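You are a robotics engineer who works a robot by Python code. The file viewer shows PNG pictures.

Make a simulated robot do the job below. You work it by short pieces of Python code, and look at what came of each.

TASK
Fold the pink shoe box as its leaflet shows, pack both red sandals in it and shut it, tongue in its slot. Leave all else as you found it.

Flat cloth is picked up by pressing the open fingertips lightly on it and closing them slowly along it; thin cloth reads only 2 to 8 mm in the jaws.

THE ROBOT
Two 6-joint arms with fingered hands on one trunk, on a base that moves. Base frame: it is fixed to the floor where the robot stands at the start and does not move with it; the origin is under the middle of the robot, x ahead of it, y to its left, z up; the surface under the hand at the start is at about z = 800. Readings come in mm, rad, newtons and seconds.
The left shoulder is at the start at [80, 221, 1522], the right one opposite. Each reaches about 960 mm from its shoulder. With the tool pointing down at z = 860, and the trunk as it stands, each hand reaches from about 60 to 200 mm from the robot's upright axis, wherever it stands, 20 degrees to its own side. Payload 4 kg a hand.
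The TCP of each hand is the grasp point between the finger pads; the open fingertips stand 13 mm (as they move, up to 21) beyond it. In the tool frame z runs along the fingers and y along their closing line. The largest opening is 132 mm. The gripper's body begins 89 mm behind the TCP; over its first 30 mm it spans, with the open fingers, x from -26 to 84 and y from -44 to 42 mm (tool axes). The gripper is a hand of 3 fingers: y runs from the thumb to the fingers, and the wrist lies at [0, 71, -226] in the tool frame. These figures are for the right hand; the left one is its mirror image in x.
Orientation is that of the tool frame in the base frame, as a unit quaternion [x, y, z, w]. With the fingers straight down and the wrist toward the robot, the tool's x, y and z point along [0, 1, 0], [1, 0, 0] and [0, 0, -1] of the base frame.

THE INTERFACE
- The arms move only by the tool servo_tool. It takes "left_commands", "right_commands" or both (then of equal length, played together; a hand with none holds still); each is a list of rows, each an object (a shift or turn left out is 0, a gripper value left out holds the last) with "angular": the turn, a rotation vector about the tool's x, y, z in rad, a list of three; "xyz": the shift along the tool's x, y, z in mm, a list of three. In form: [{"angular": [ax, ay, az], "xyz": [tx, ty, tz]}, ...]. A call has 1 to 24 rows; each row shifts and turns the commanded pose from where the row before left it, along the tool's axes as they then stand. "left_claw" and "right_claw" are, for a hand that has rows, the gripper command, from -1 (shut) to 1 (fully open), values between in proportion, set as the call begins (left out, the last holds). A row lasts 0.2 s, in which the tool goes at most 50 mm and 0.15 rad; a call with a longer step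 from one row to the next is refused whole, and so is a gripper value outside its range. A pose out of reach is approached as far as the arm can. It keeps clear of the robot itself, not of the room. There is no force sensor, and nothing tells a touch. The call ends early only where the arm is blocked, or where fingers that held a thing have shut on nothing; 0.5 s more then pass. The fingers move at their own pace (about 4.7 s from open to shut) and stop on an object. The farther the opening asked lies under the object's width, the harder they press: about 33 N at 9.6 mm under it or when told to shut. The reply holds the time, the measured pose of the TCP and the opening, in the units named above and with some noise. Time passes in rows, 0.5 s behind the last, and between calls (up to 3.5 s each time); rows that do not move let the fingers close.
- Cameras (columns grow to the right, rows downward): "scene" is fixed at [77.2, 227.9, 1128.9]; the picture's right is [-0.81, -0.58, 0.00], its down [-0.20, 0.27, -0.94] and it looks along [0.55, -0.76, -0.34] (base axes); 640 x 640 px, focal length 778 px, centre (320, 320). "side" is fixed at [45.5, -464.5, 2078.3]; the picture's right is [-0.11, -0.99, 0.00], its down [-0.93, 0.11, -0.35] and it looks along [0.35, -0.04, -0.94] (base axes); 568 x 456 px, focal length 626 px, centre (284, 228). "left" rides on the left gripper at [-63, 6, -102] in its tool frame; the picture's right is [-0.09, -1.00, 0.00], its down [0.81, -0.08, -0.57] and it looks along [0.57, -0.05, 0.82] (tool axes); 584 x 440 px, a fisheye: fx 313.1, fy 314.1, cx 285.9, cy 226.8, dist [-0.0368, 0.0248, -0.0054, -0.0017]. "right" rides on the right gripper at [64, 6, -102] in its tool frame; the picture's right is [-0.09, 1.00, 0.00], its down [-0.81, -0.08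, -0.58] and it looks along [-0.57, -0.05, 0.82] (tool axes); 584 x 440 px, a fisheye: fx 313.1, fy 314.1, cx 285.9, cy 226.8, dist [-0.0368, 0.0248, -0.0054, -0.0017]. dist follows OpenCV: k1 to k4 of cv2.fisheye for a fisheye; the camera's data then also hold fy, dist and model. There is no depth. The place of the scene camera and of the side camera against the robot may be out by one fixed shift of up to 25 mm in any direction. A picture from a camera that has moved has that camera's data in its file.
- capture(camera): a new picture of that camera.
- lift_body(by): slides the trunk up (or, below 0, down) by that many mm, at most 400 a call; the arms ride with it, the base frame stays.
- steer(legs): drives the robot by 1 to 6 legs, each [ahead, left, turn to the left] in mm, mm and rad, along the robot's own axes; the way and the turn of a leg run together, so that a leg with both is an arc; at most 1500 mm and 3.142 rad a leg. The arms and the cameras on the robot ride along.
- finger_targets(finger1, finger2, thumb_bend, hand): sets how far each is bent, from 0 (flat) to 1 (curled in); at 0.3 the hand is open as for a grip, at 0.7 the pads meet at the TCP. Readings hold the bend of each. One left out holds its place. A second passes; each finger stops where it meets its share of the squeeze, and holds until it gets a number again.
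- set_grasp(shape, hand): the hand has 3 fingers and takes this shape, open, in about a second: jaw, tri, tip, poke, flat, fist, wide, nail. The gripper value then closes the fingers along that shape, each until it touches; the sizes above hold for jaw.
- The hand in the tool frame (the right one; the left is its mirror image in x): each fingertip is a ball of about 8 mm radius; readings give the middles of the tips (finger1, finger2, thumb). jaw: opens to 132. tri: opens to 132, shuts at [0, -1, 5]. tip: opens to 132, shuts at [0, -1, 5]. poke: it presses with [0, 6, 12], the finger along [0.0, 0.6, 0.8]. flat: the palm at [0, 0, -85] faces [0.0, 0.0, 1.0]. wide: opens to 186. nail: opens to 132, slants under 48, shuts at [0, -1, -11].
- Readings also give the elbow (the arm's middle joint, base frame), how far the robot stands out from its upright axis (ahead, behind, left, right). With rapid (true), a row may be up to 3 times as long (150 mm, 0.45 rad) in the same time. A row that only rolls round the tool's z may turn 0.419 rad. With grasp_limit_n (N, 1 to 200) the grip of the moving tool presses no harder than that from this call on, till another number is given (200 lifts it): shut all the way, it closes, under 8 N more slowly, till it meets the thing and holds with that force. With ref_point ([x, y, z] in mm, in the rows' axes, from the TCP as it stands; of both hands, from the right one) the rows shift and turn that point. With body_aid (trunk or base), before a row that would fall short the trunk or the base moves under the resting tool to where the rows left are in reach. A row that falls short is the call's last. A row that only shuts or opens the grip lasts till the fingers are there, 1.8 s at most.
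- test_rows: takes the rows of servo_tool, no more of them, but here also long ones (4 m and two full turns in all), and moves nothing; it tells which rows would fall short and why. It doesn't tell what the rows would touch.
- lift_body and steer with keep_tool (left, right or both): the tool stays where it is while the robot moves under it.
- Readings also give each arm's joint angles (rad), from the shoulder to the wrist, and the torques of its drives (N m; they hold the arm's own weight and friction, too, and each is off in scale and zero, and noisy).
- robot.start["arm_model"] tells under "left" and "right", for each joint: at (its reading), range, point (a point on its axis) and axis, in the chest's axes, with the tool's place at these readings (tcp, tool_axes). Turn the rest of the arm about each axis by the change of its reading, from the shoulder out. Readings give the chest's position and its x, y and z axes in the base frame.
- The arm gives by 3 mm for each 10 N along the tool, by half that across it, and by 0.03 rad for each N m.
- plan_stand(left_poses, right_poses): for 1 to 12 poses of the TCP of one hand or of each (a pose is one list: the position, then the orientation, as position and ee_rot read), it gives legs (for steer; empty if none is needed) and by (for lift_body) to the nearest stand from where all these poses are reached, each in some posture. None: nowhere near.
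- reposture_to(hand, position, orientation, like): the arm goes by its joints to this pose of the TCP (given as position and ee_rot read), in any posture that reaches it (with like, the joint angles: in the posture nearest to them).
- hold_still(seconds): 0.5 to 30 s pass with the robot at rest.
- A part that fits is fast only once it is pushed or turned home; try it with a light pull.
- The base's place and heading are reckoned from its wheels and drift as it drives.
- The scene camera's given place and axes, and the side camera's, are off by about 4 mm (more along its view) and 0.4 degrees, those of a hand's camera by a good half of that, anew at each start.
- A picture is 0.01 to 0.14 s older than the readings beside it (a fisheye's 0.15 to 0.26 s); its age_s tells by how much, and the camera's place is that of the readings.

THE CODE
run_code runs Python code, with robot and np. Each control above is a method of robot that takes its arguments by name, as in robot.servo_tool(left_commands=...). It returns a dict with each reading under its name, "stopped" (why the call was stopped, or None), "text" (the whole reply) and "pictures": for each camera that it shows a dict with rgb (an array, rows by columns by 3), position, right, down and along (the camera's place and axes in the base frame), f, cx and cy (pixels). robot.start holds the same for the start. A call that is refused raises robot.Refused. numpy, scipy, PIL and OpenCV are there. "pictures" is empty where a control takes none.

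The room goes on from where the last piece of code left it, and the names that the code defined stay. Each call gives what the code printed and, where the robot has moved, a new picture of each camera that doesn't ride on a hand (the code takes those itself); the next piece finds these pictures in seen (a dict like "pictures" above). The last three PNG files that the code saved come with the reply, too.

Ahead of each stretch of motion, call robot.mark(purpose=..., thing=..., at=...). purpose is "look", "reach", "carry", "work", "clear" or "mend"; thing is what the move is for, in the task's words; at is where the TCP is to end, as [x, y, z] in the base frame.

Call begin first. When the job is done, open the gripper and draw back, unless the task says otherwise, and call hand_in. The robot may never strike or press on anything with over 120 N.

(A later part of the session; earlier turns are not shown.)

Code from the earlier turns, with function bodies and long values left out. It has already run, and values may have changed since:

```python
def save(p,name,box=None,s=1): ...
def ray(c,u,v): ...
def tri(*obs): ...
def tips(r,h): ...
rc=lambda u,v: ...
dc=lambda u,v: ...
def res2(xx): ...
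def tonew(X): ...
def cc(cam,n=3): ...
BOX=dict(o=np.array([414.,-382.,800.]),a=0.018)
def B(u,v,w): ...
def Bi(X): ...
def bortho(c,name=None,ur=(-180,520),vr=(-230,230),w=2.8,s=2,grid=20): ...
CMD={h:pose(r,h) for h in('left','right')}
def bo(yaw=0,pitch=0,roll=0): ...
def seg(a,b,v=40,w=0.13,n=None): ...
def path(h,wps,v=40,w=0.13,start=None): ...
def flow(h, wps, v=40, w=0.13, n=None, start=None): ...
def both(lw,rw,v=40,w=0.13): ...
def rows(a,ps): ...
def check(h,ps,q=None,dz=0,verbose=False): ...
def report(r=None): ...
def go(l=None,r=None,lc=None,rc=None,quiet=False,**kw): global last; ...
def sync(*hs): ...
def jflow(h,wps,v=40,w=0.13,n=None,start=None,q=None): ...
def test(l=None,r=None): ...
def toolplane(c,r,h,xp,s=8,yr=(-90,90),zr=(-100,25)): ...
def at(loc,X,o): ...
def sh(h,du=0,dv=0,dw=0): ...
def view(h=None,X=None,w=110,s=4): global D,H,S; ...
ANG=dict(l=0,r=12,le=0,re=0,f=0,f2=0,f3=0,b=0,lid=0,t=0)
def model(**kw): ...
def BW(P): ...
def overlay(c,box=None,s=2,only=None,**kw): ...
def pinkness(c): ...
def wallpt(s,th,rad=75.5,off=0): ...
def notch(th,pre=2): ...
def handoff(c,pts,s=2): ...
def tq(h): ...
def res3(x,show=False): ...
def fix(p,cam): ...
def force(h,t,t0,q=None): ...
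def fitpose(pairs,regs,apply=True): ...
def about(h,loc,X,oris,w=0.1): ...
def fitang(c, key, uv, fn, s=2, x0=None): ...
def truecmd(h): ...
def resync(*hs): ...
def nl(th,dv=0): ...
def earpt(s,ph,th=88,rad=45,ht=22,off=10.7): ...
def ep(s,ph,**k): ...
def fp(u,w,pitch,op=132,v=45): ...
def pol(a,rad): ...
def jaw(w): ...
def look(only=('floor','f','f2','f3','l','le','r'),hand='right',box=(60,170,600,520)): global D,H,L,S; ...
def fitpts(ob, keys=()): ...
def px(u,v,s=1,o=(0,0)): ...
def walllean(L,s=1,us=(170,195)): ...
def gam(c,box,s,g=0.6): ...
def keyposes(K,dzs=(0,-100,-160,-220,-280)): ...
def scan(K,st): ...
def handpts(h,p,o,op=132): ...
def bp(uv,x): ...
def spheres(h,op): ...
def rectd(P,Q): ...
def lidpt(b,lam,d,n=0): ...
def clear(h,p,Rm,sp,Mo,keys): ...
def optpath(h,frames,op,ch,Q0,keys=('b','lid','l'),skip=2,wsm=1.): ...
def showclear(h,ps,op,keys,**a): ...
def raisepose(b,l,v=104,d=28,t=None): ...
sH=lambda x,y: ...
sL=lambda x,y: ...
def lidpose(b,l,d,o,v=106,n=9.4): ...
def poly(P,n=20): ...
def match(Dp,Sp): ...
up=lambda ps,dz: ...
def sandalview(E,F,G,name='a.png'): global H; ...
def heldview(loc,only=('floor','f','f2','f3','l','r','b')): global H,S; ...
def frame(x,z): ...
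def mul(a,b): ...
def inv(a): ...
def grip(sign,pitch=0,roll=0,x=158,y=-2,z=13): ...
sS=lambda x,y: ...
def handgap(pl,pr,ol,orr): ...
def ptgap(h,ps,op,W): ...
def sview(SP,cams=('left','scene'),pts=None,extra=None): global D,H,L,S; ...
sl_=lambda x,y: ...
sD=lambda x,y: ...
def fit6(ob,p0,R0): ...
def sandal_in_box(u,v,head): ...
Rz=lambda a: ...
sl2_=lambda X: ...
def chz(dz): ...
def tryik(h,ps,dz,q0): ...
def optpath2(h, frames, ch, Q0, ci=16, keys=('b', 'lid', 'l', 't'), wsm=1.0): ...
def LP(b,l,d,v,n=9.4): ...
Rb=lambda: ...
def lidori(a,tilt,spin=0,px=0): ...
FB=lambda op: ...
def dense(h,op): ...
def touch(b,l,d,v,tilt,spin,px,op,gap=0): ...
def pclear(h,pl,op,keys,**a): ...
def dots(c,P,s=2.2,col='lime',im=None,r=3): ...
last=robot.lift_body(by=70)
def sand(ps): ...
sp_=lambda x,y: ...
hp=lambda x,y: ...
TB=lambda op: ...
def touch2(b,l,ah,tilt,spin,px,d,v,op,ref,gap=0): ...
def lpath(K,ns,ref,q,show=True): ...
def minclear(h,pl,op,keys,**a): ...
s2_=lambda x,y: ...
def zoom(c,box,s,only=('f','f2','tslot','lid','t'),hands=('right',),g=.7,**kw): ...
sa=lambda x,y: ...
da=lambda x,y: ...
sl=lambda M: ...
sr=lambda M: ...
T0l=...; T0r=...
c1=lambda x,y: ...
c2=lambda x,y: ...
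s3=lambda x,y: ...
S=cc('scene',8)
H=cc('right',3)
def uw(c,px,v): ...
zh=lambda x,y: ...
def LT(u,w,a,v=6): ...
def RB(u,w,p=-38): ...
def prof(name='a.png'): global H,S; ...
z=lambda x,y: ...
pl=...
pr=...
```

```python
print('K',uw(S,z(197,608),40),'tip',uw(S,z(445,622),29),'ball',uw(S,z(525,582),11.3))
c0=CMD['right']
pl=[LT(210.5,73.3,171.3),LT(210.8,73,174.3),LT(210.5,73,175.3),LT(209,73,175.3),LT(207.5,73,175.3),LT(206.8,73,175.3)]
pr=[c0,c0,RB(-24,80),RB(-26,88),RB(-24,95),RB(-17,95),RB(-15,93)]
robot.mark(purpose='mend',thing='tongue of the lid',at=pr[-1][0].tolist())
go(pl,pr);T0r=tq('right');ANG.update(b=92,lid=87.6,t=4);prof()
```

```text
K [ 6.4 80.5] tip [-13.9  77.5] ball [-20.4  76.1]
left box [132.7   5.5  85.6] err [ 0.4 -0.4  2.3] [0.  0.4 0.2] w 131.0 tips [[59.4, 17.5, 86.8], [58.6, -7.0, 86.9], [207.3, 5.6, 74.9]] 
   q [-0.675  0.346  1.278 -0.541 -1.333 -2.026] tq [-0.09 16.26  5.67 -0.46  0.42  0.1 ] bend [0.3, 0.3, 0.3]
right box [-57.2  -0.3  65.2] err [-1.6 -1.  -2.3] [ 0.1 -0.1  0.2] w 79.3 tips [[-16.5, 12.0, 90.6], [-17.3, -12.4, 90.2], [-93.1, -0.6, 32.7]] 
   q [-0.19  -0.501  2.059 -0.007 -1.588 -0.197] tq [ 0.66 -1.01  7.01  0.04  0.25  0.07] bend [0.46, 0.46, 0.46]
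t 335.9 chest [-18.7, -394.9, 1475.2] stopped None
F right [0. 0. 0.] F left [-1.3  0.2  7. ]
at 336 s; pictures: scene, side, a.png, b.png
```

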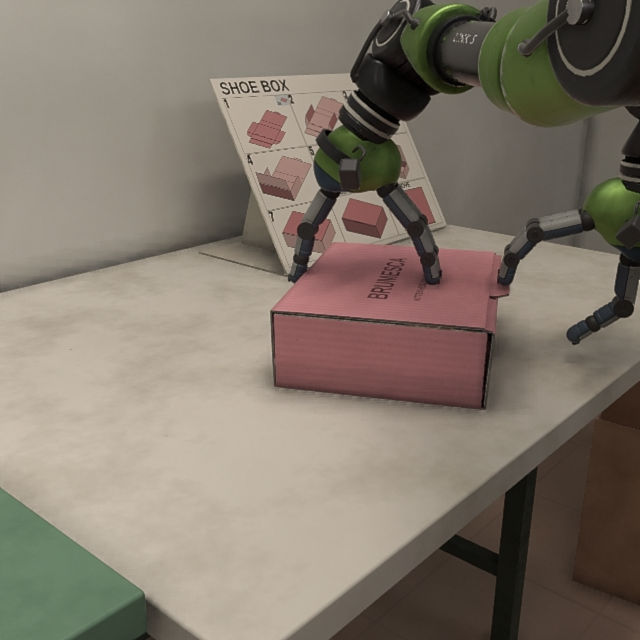

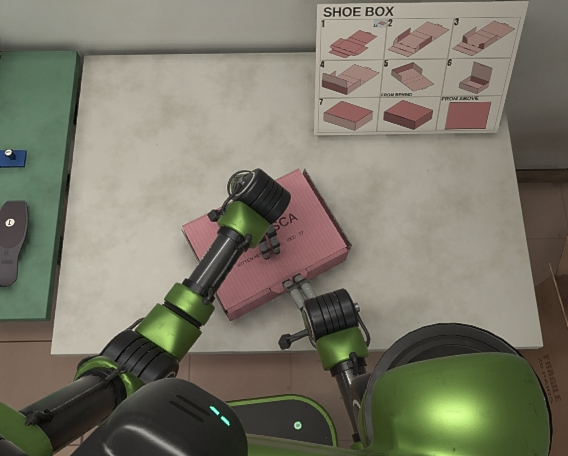

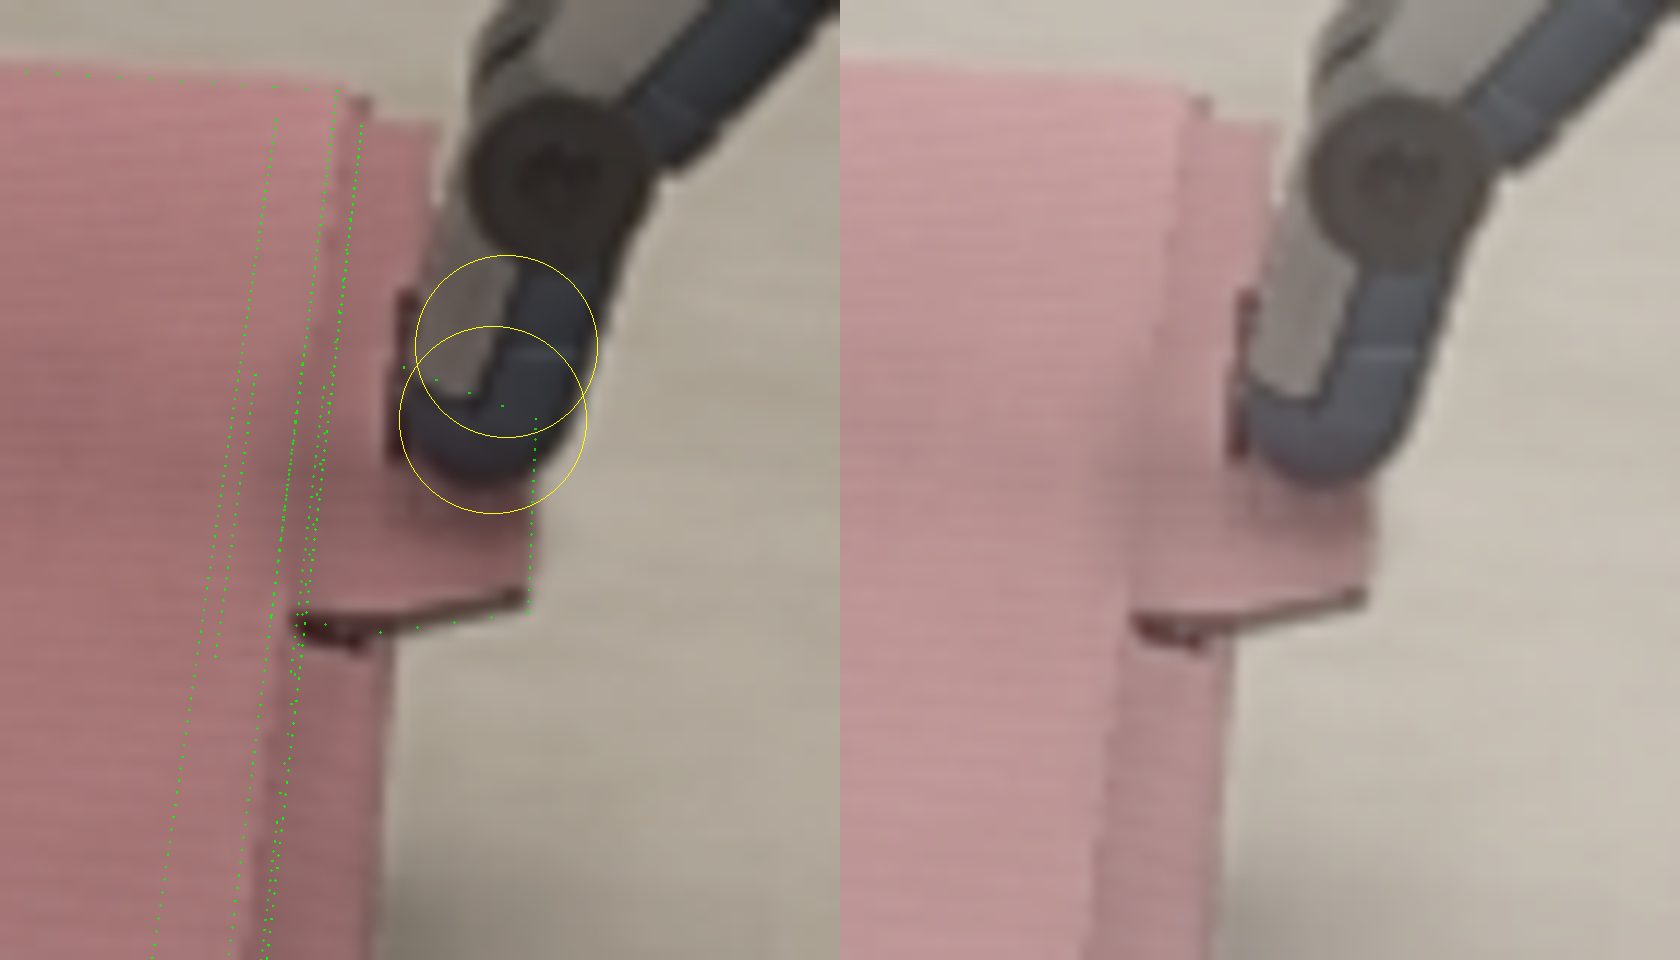

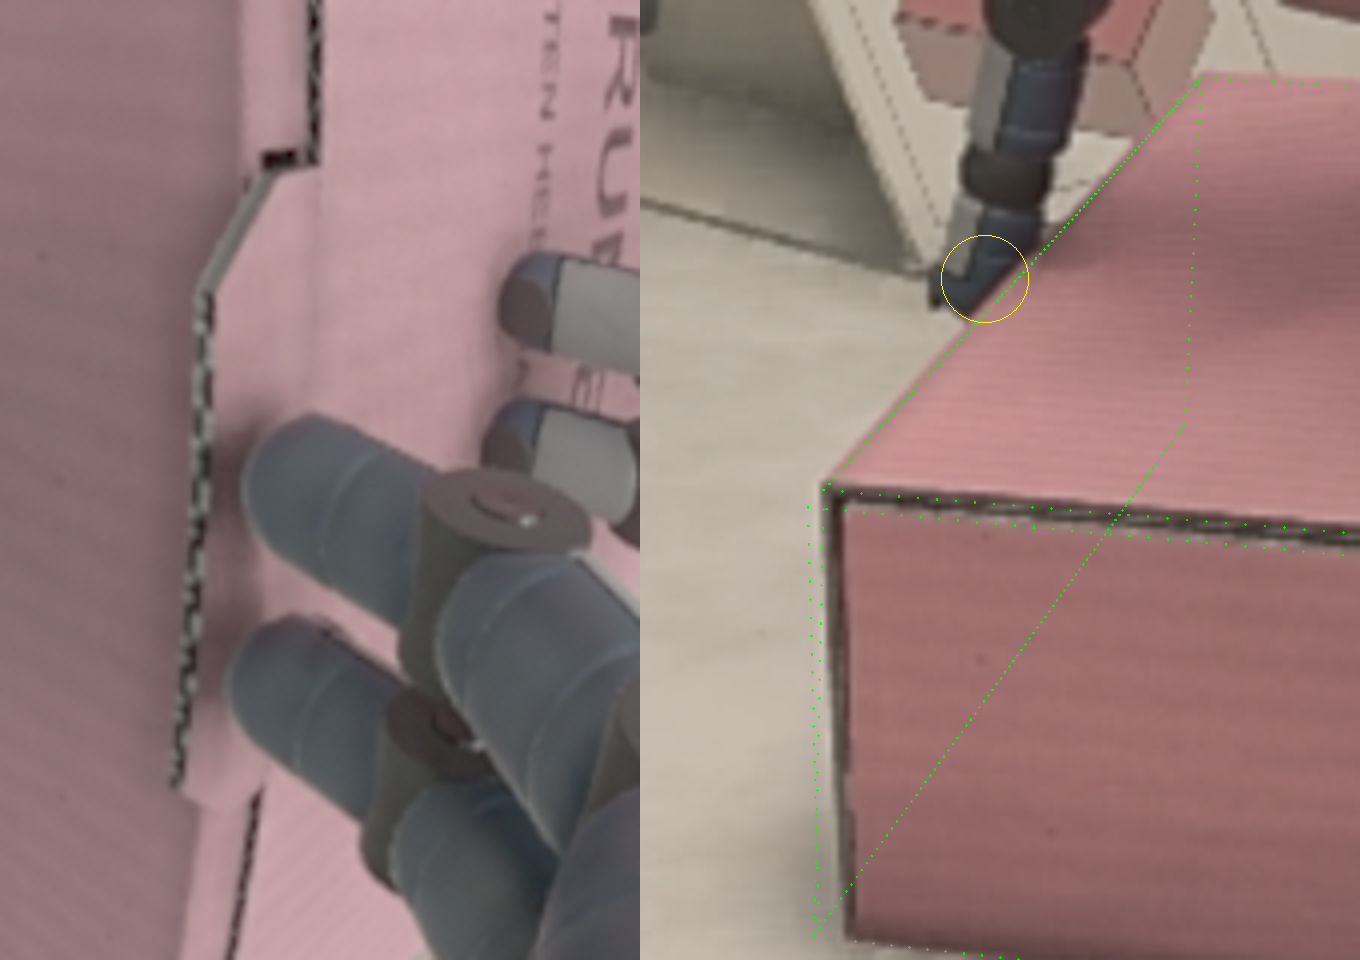

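```python
BOX['o']=B(-6.3,0,0);ANG.update(b=88.7,lid=91,t=2)
print('K',uw(S,z(293,620),40),'tip',uw(S,z(527,600),29),'ball',uw(S,z(485,412),12),'outer',uw(S,z(398,655),42.5))
c0=CMD['left']
pr=[RB(-15.5,92.5),RB(-16,88.5),RB(-15.8,86)]
pl=[c0,c0,c0,LT(213.1,74,172),LT(213.1,73.8,168.6)]
robot.mark(purpose='work',thing='tongue of the lid, bend down',at=RB(-3,88)[0].tolist())
go(pl,pr);prof()
```

```text
K [ 4.8 80.1] tip [-14.2  80. ] ball [-9.5 91.2] outer [-4.  78.6]
left box [141.6   7.   91.5] err [ 0.8  1.4 -1.2] [ 0.4 -0.1  0.2] w 131.8 tips [[68.9, 19.0, 100.5], [68.2, -5.5, 100.6], [213.9, 7.6, 71.8]] 
   q [-0.63   0.382  1.253 -0.435 -1.375 -2.096] tq [-0.44 19.71  8.59 -0.2   0.   -0.03] bend [0.3, 0.3, 0.24]
right box [-56.7  -0.3  58.5] err [-0.4 -0.5 -2. ] [ 0.2 -0.3  0.2] w 78.9 tips [[-17.2, 11.8, 84.0], [-16.9, -12.4, 83.7], [-92.5, -0.6, 25.9]] 
   q [-0.182 -0.52   2.051 -0.005 -1.559 -0.206] tq [-0.08 -1.55  5.7   0.01 -0.05  0.17] bend [0.46, 0.46, 0.46]
t 337.6 chest [-18.2, -394.9, 1475.1] stopped None
F right [-0.4 -0.6  3.3] F left [ 1.5 -1.4 -2.5]
at 338 s; pictures: scene, side, a.png, b.png
```

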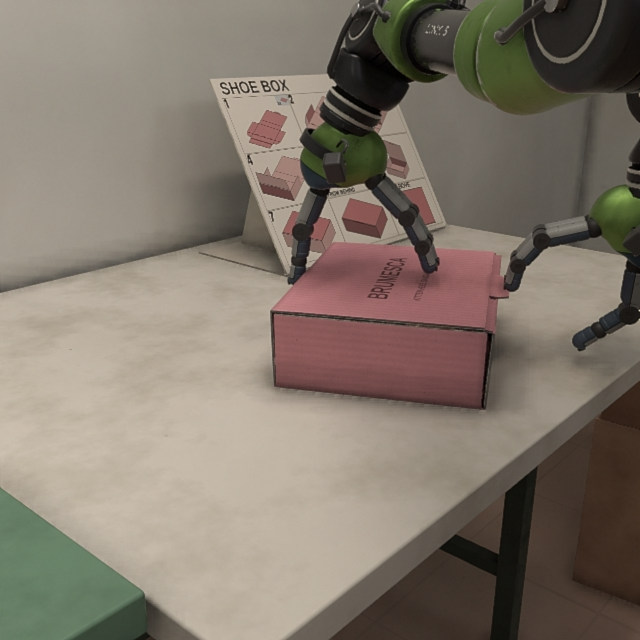

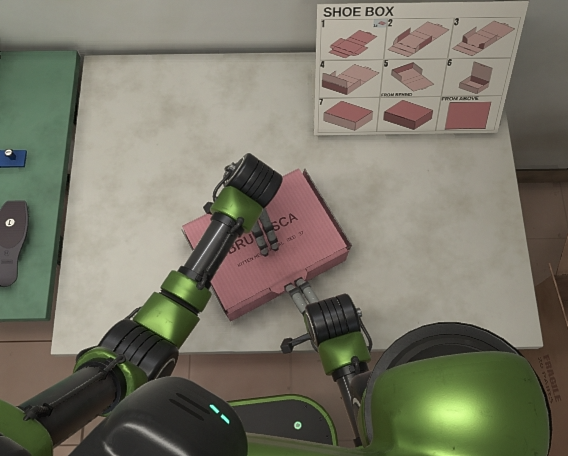

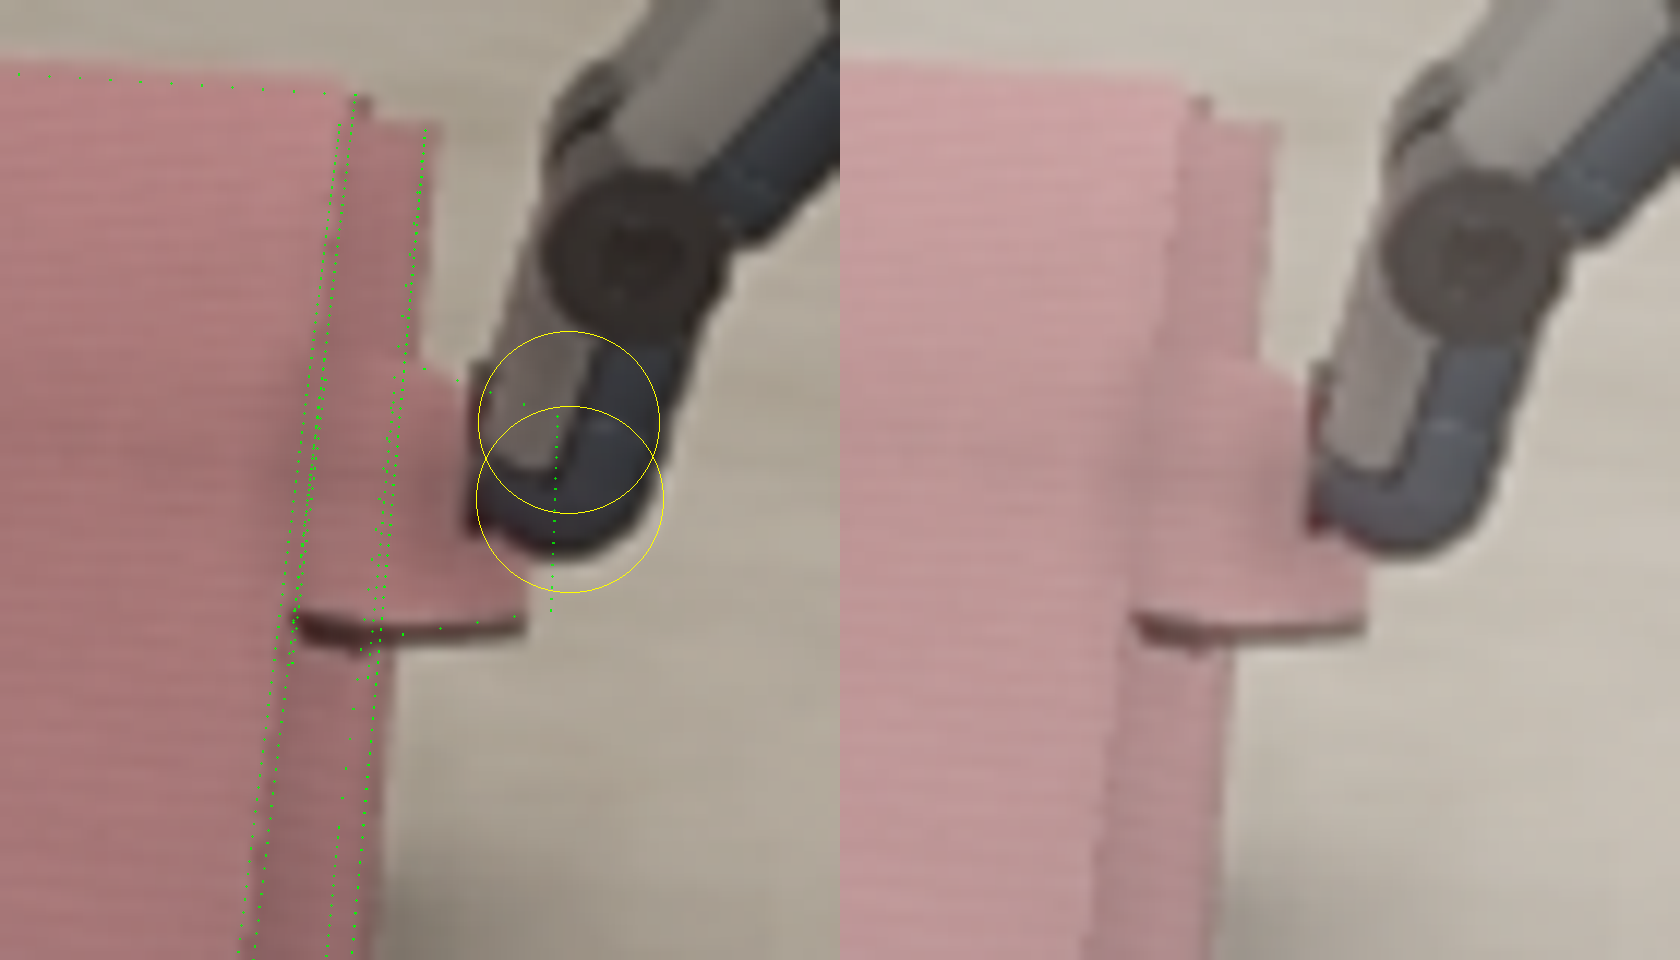

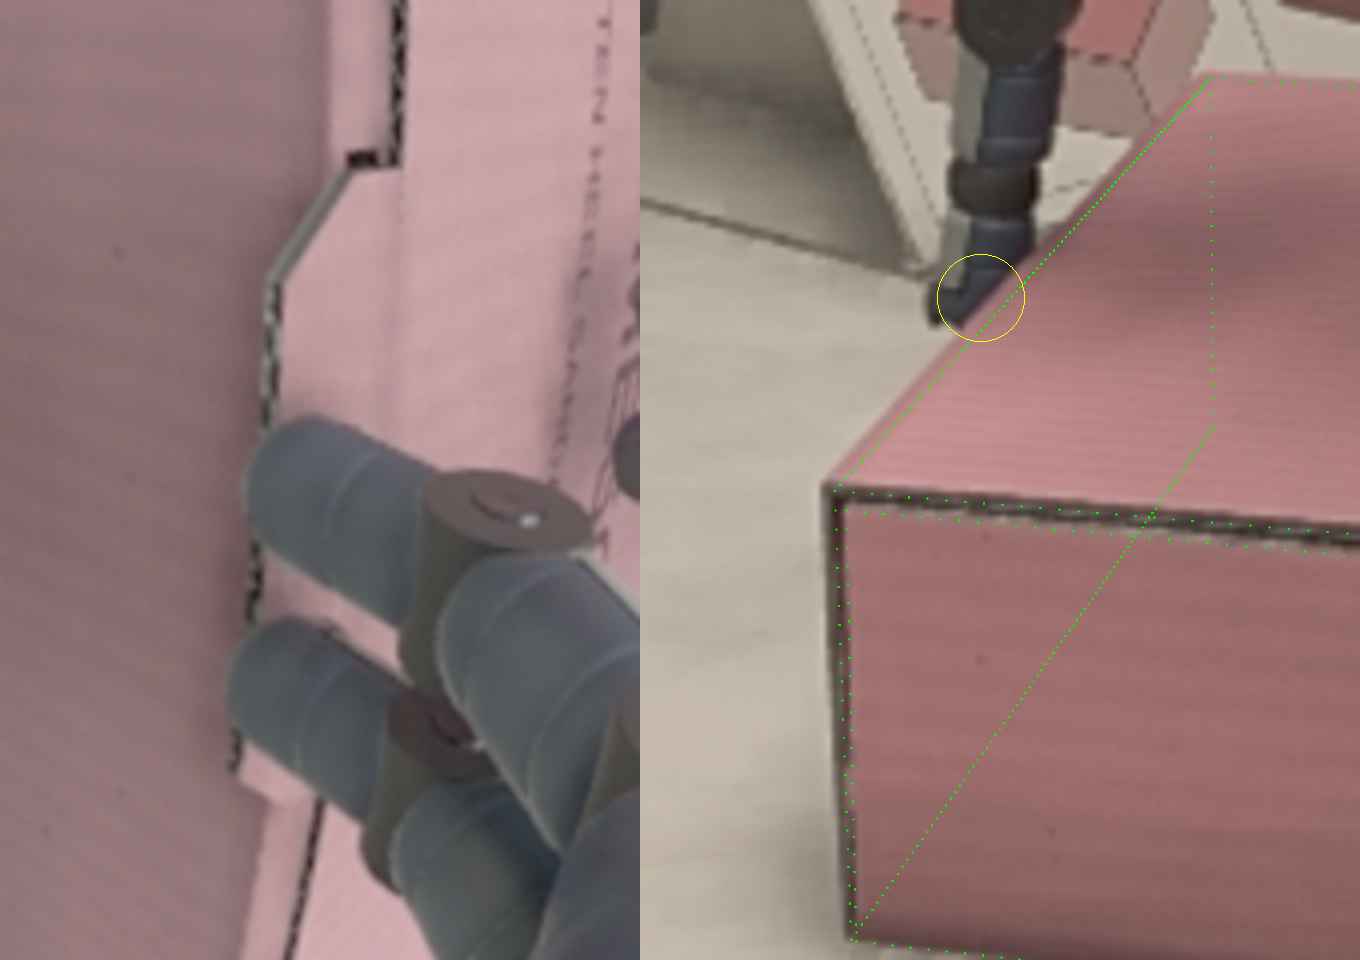

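```python
c0=CMD['left']
pr=[RB(-14.8,83.5),RB(-12.8,81.8),RB(-10.3,81.3),RB(-8.5,82.3),RB(-7.5,83.5)]
pl=[c0,c0,c0,LT(212.3,73.8,168.6),LT(211.3,73.8,168.6)]
go(pl,pr);ANG.update(b=87.5,lid=89.5,t=42);prof()
```

```text
left box [140.8   6.7  91. ] err [ 1.7  1.5 -1.7] [ 0.5 -0.1  0.2] w 131.8 tips [[68.1, 18.7, 99.9], [67.3, -5.8, 100.0], [217.1, 7.0, 73.3]] 
   q [-0.632  0.384  1.25  -0.436 -1.377 -2.093] tq [-1.52 19.29  8.14  0.89  0.02  0.12] bend [0.3, 0.3, 0.25]
right box [-50.3  -0.7  57.1] err [-2.  -1.5 -0.9] [ 0.4 -0.9  0.2] w 77.0 tips [[-12.1, 11.6, 81.5], [-11.8, -12.0, 81.5], [-85.7, -1.0, 24.1]] 
   q [-0.185 -0.508  2.039 -0.003 -1.546 -0.202] tq [-0.05  0.25  4.56  0.26  0.37  0.05] bend [0.47, 0.47, 0.46]
t 339.2 chest [-18.4, -394.0, 1476.6] stopped None
F right [-5.3 -0.9  8.9] F left [ 4.   0.5 -1.1]
at 340 s; pictures: scene, side, a.png, b.png
```

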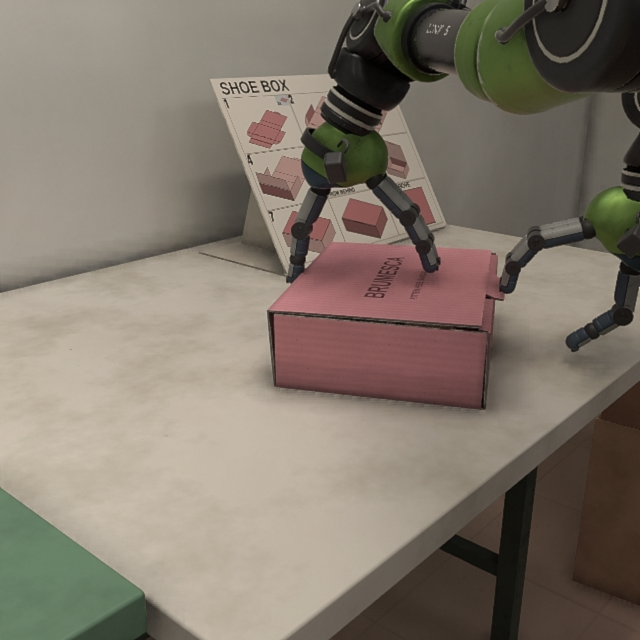

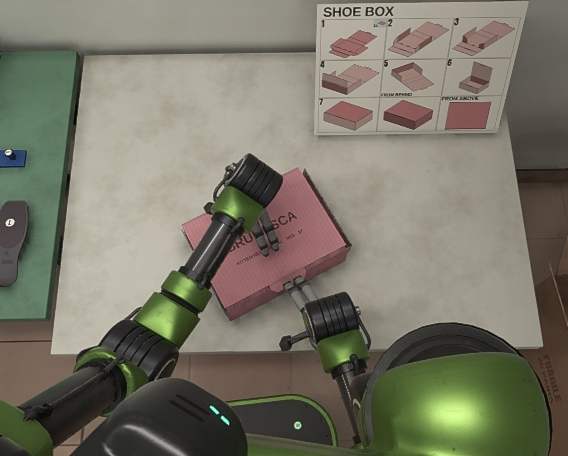

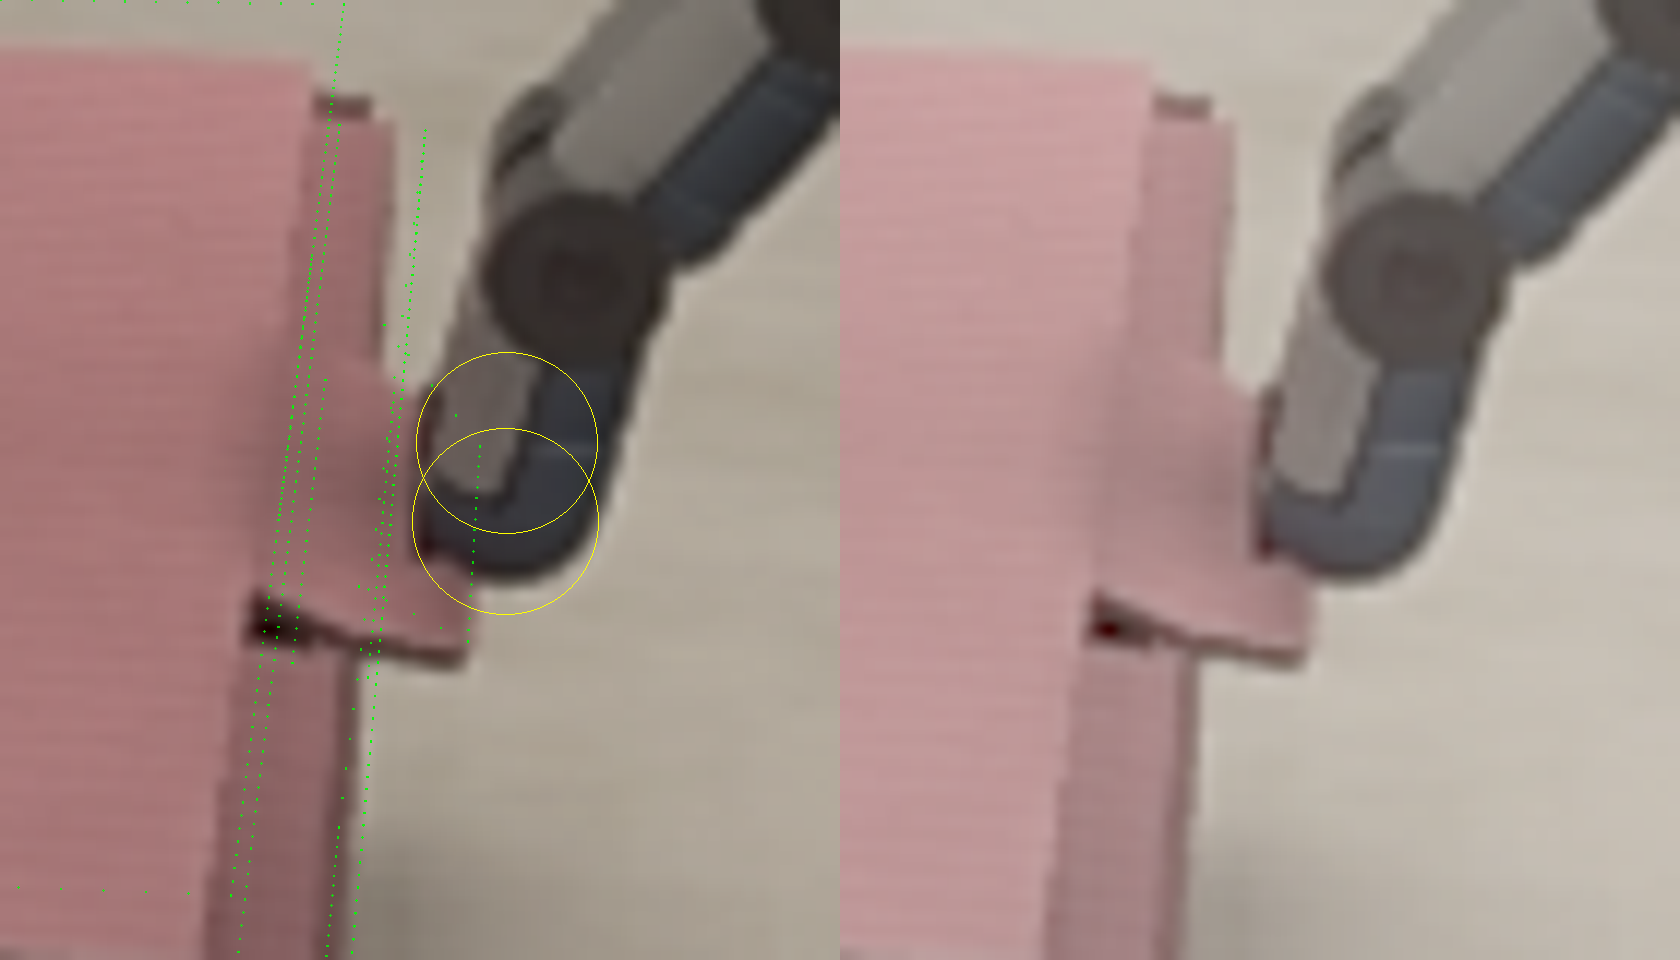

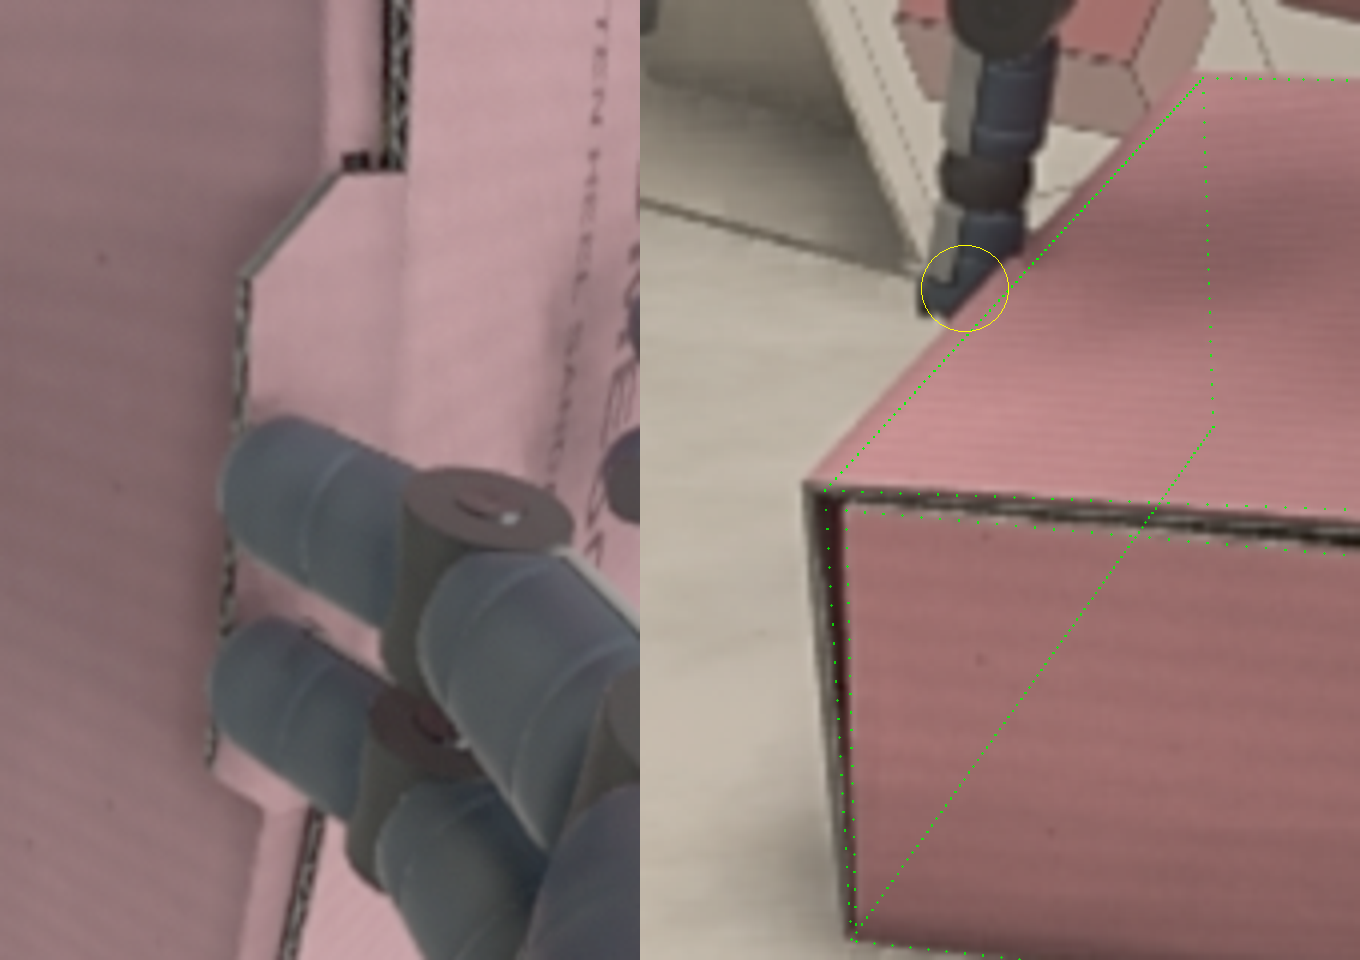

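```python
def meas(K,T,Bl,**o):
    k,t,b=uw(S,z(*K),40),uw(S,z(*T),29),uw(S,z(*Bl),Bi(tips(last,'right'))[0,1]);d=(t-k)/np.linalg.norm(t-k)
    print('K',k,'tip',t,'ball',b,'t',np.degrees(np.arctan2(-d[1],-d[0])).round(),'len',np.linalg.norm(t-k).round(1),'s',((b-k)@d).round(1),'n',((b-k)@[d[1],-d[0]]).round(1),{n:uw(S,z(*p),42.5) for n,p in o.items()})
meas((252,600),(465,660),(505,507),outer=(342,655))
save(np.hstack([gam(S,(478,280,518,310),22,.5),gam(S,(470,315,510,345),22,.5)]),'a.png')
L=cc('left',3);save(gam(L,(0,0,584,440),2,.7),'b.png');print(last['left_fingertips'],last['right_fingertips'])
```

```text
K [ 8.3 81.6] tip [-9.6 74.3] ball [-11.9  82.8] t 22.0 len 19.3 s 18.3 n 8.7 {'outer': array([ 0.5, 78.2])}
[[-12.3, 73.0, 5.3], [12.2, 73.9, 5.2], [0.1, -78.3, 2.7]] [[12.1, 45.1, 5.1], [-11.5, 45.2, 5.2], [-0.2, -48.3, 3.4]]
at 340 s; pictures: a.png, b.png
```

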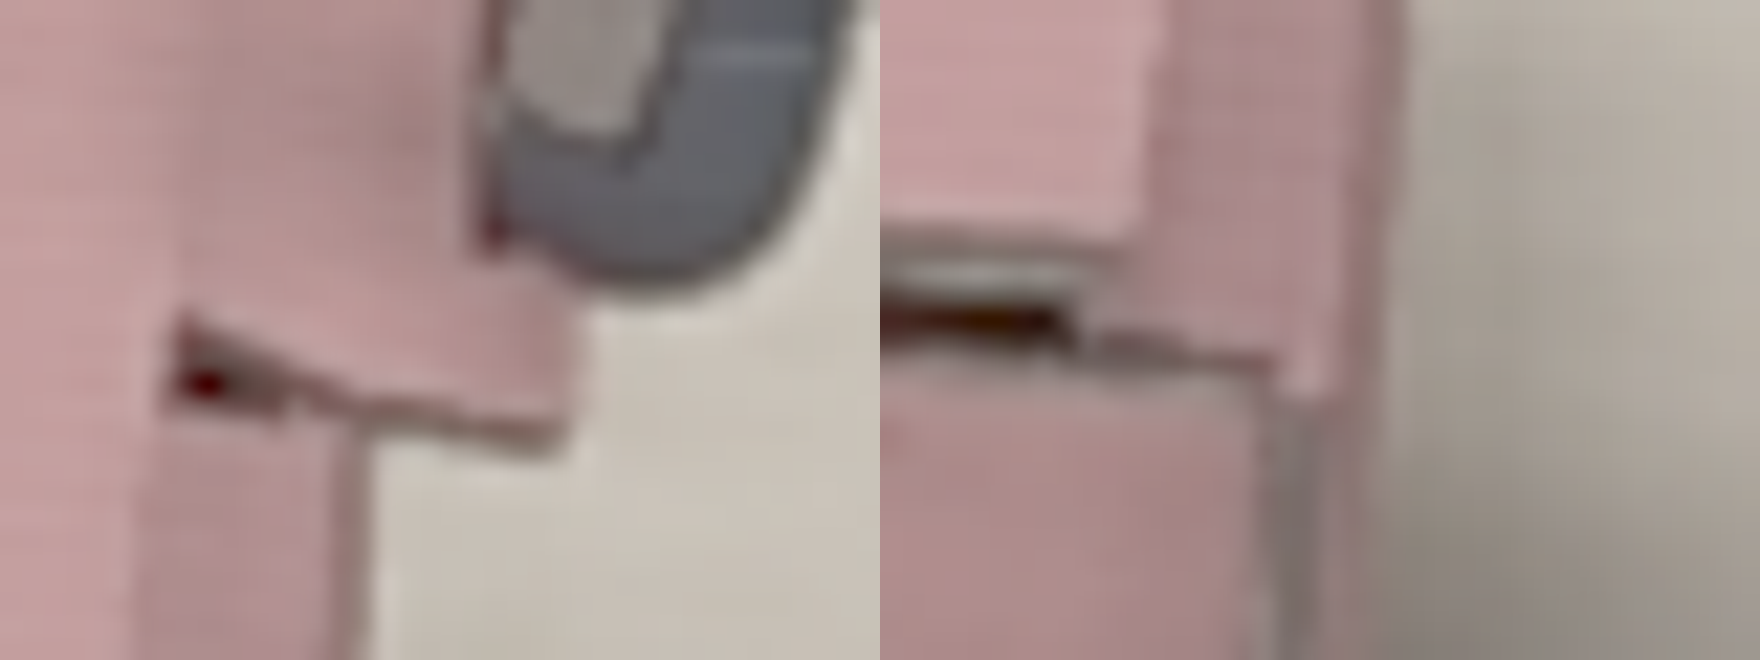

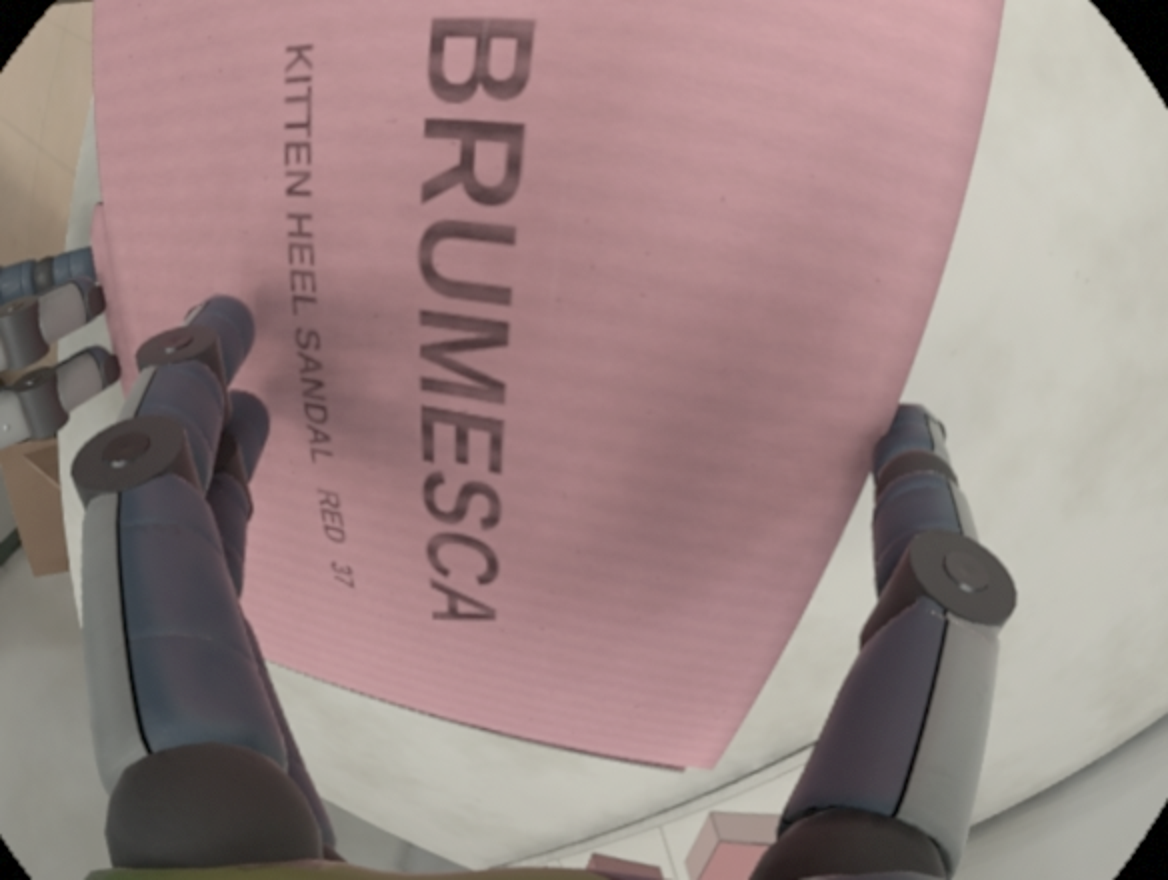

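```python
pr=[RB(-7,82),RB(-6.1,81.2),RB(-5.2,80.8)]
pl=[LT(209.3,73.8,168.6),LT(207,73.8,168.5),LT(204.8,73.8,168.4)]
go(pl,pr);ANG.update(b=87.5,lid=90.7,t=45,f=91);prof()
```

```text
left box [135.3   6.1  91.6] err [ 2.9  1.3 -1.4] [ 0.6 -0.3  0.4] w 131.8 tips [[62.6, 17.9, 100.5], [61.9, -6.6, 100.6], [206.5, 6.9, 72.8]] 
   q [-0.641  0.374  1.269 -0.438 -1.388 -2.086] tq [-2.21 16.87  6.58  1.87 -0.42  0.01] bend [0.3, 0.3, 0.29]
right box [-49.5  -0.6  53.5] err [-3.4 -2.  -1.8] [ 0.2 -0.1  0.2] w 76.7 tips [[-9.7, 11.6, 77.0], [-10.6, -12.2, 77.3], [-85.3, -0.8, 21.0]] 
   q [-0.19  -0.497  2.019 -0.005 -1.553 -0.197] tq [-0.36  2.31  8.04  0.41  1.33  0.05] bend [0.48, 0.48, 0.46]
t 340.8 chest [-17.7, -394.6, 1476.7] stopped None
F right [-6.  -1.2  1.2] F left [7.  0.3 1.9]
at 341 s; pictures: scene, side, a.png, b.png
```

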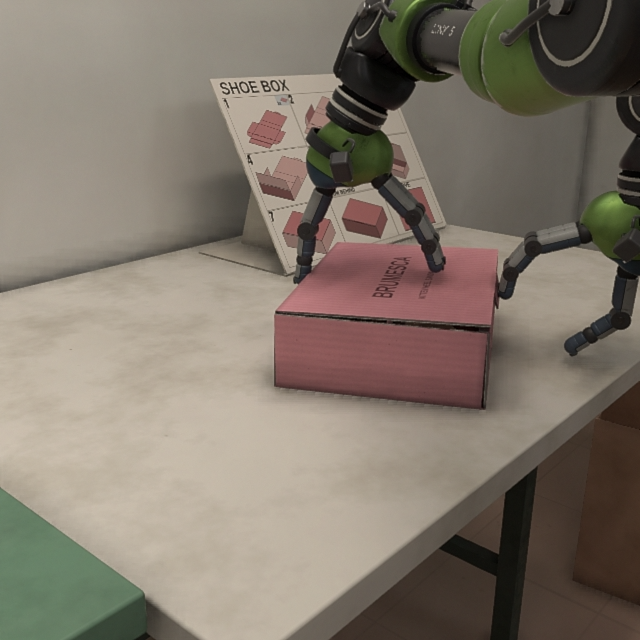

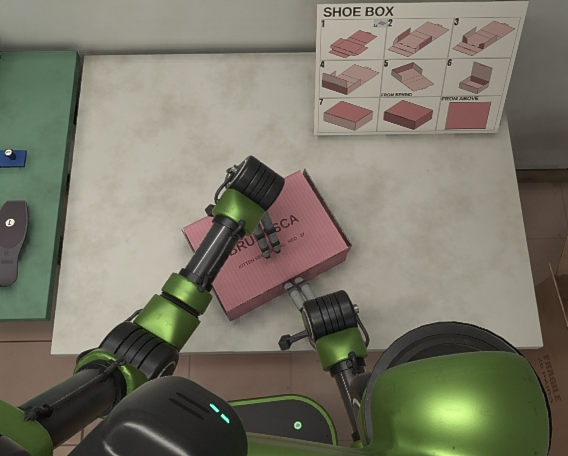

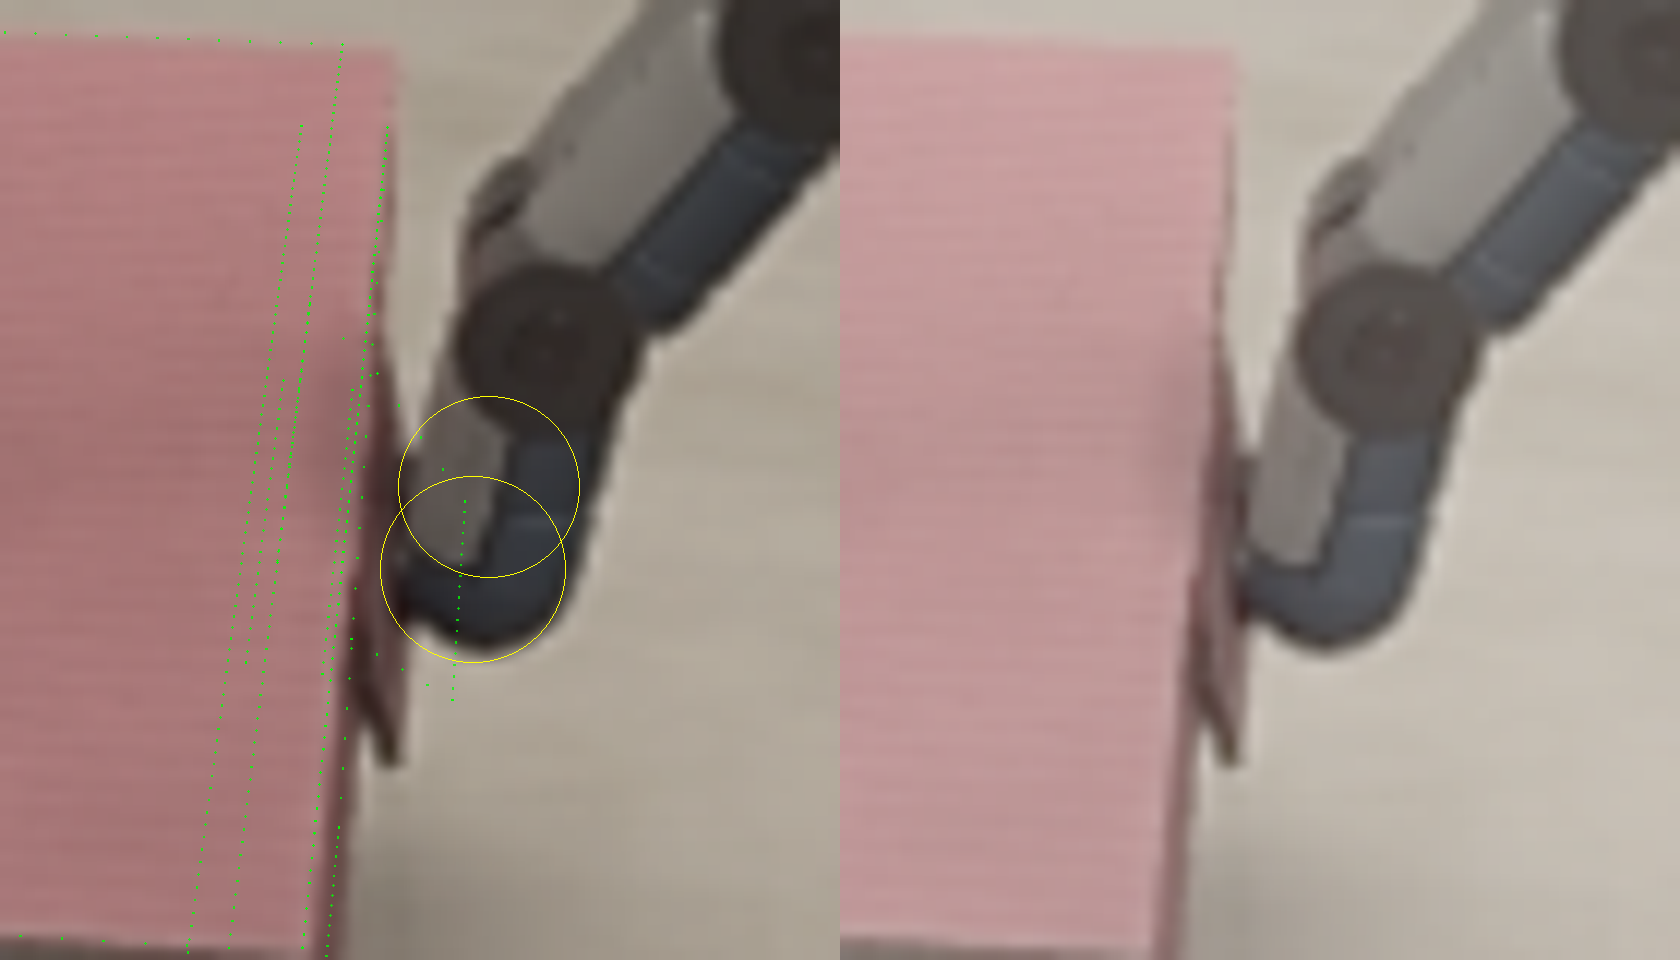

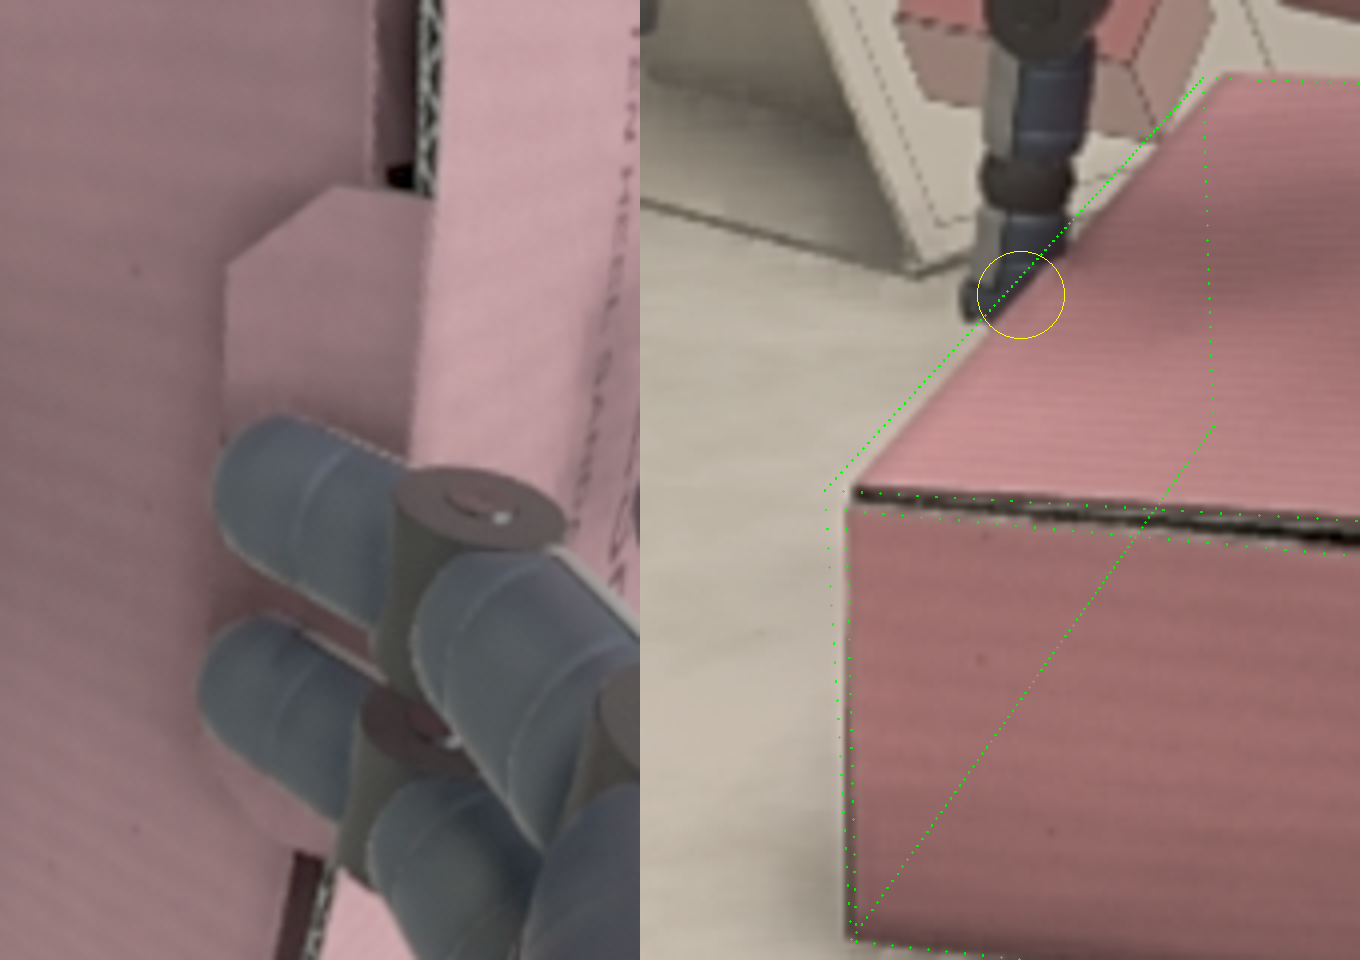

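```python
meas((352,590),(390,767),(487,578))
pr=[RB(-5.4,84),RB(-5.4,88),RB(-5.3,92),RB(-5,95.5),RB(-4.5,98.5)]
pl=[LT(204.8,73.8,168.4)]
robot.mark(purpose='work',thing='tongue of the lid, into its slot',at=pr[-1][0].tolist())
go(None,pr);ANG.update(b=91.5,lid=82.3,t=85,f=88.5);prof()
```

```text
K [ 0.2 83.2] tip [-4.2 64.3] ball [-10.9  76.3] t 77.0 len 19.4 s 9.2 n 9.2 {}
left box [135.7   5.7  93.3] err [3.4 1.1 0.3] [0.3 0.1 0.2] w 131.8 tips [[62.1, 17.3, 103.5], [60.8, -6.0, 103.7], [207.8, 4.9, 72.7]] 
   q [-0.637  0.377  1.267 -0.429 -1.391 -2.091] tq [-2.86 16.81  7.14  1.6  -0.31  0.12] bend [0.29, 0.29, 0.26]
right box [-47.8  -0.7  69. ] err [-2.4 -1.7 -4. ] [0.  0.1 0.2] w 78.9 tips [[-6.7, 11.4, 94.1], [-7.6, -12.3, 93.9], [-83.8, -1.0, 36.6]] 
   q [-0.192 -0.499  2.07  -0.007 -1.604 -0.195] tq [-0.6   1.01  9.13  0.54  1.25 -0.05] bend [0.46, 0.46, 0.46]
t 342.6 chest [-17.7, -394.5, 1476.8] stopped None
F right [-3.1 -2.1 -3.2] F left [7.  0.6 1.3]
at 343 s; pictures: scene, side, a.png, b.png
```

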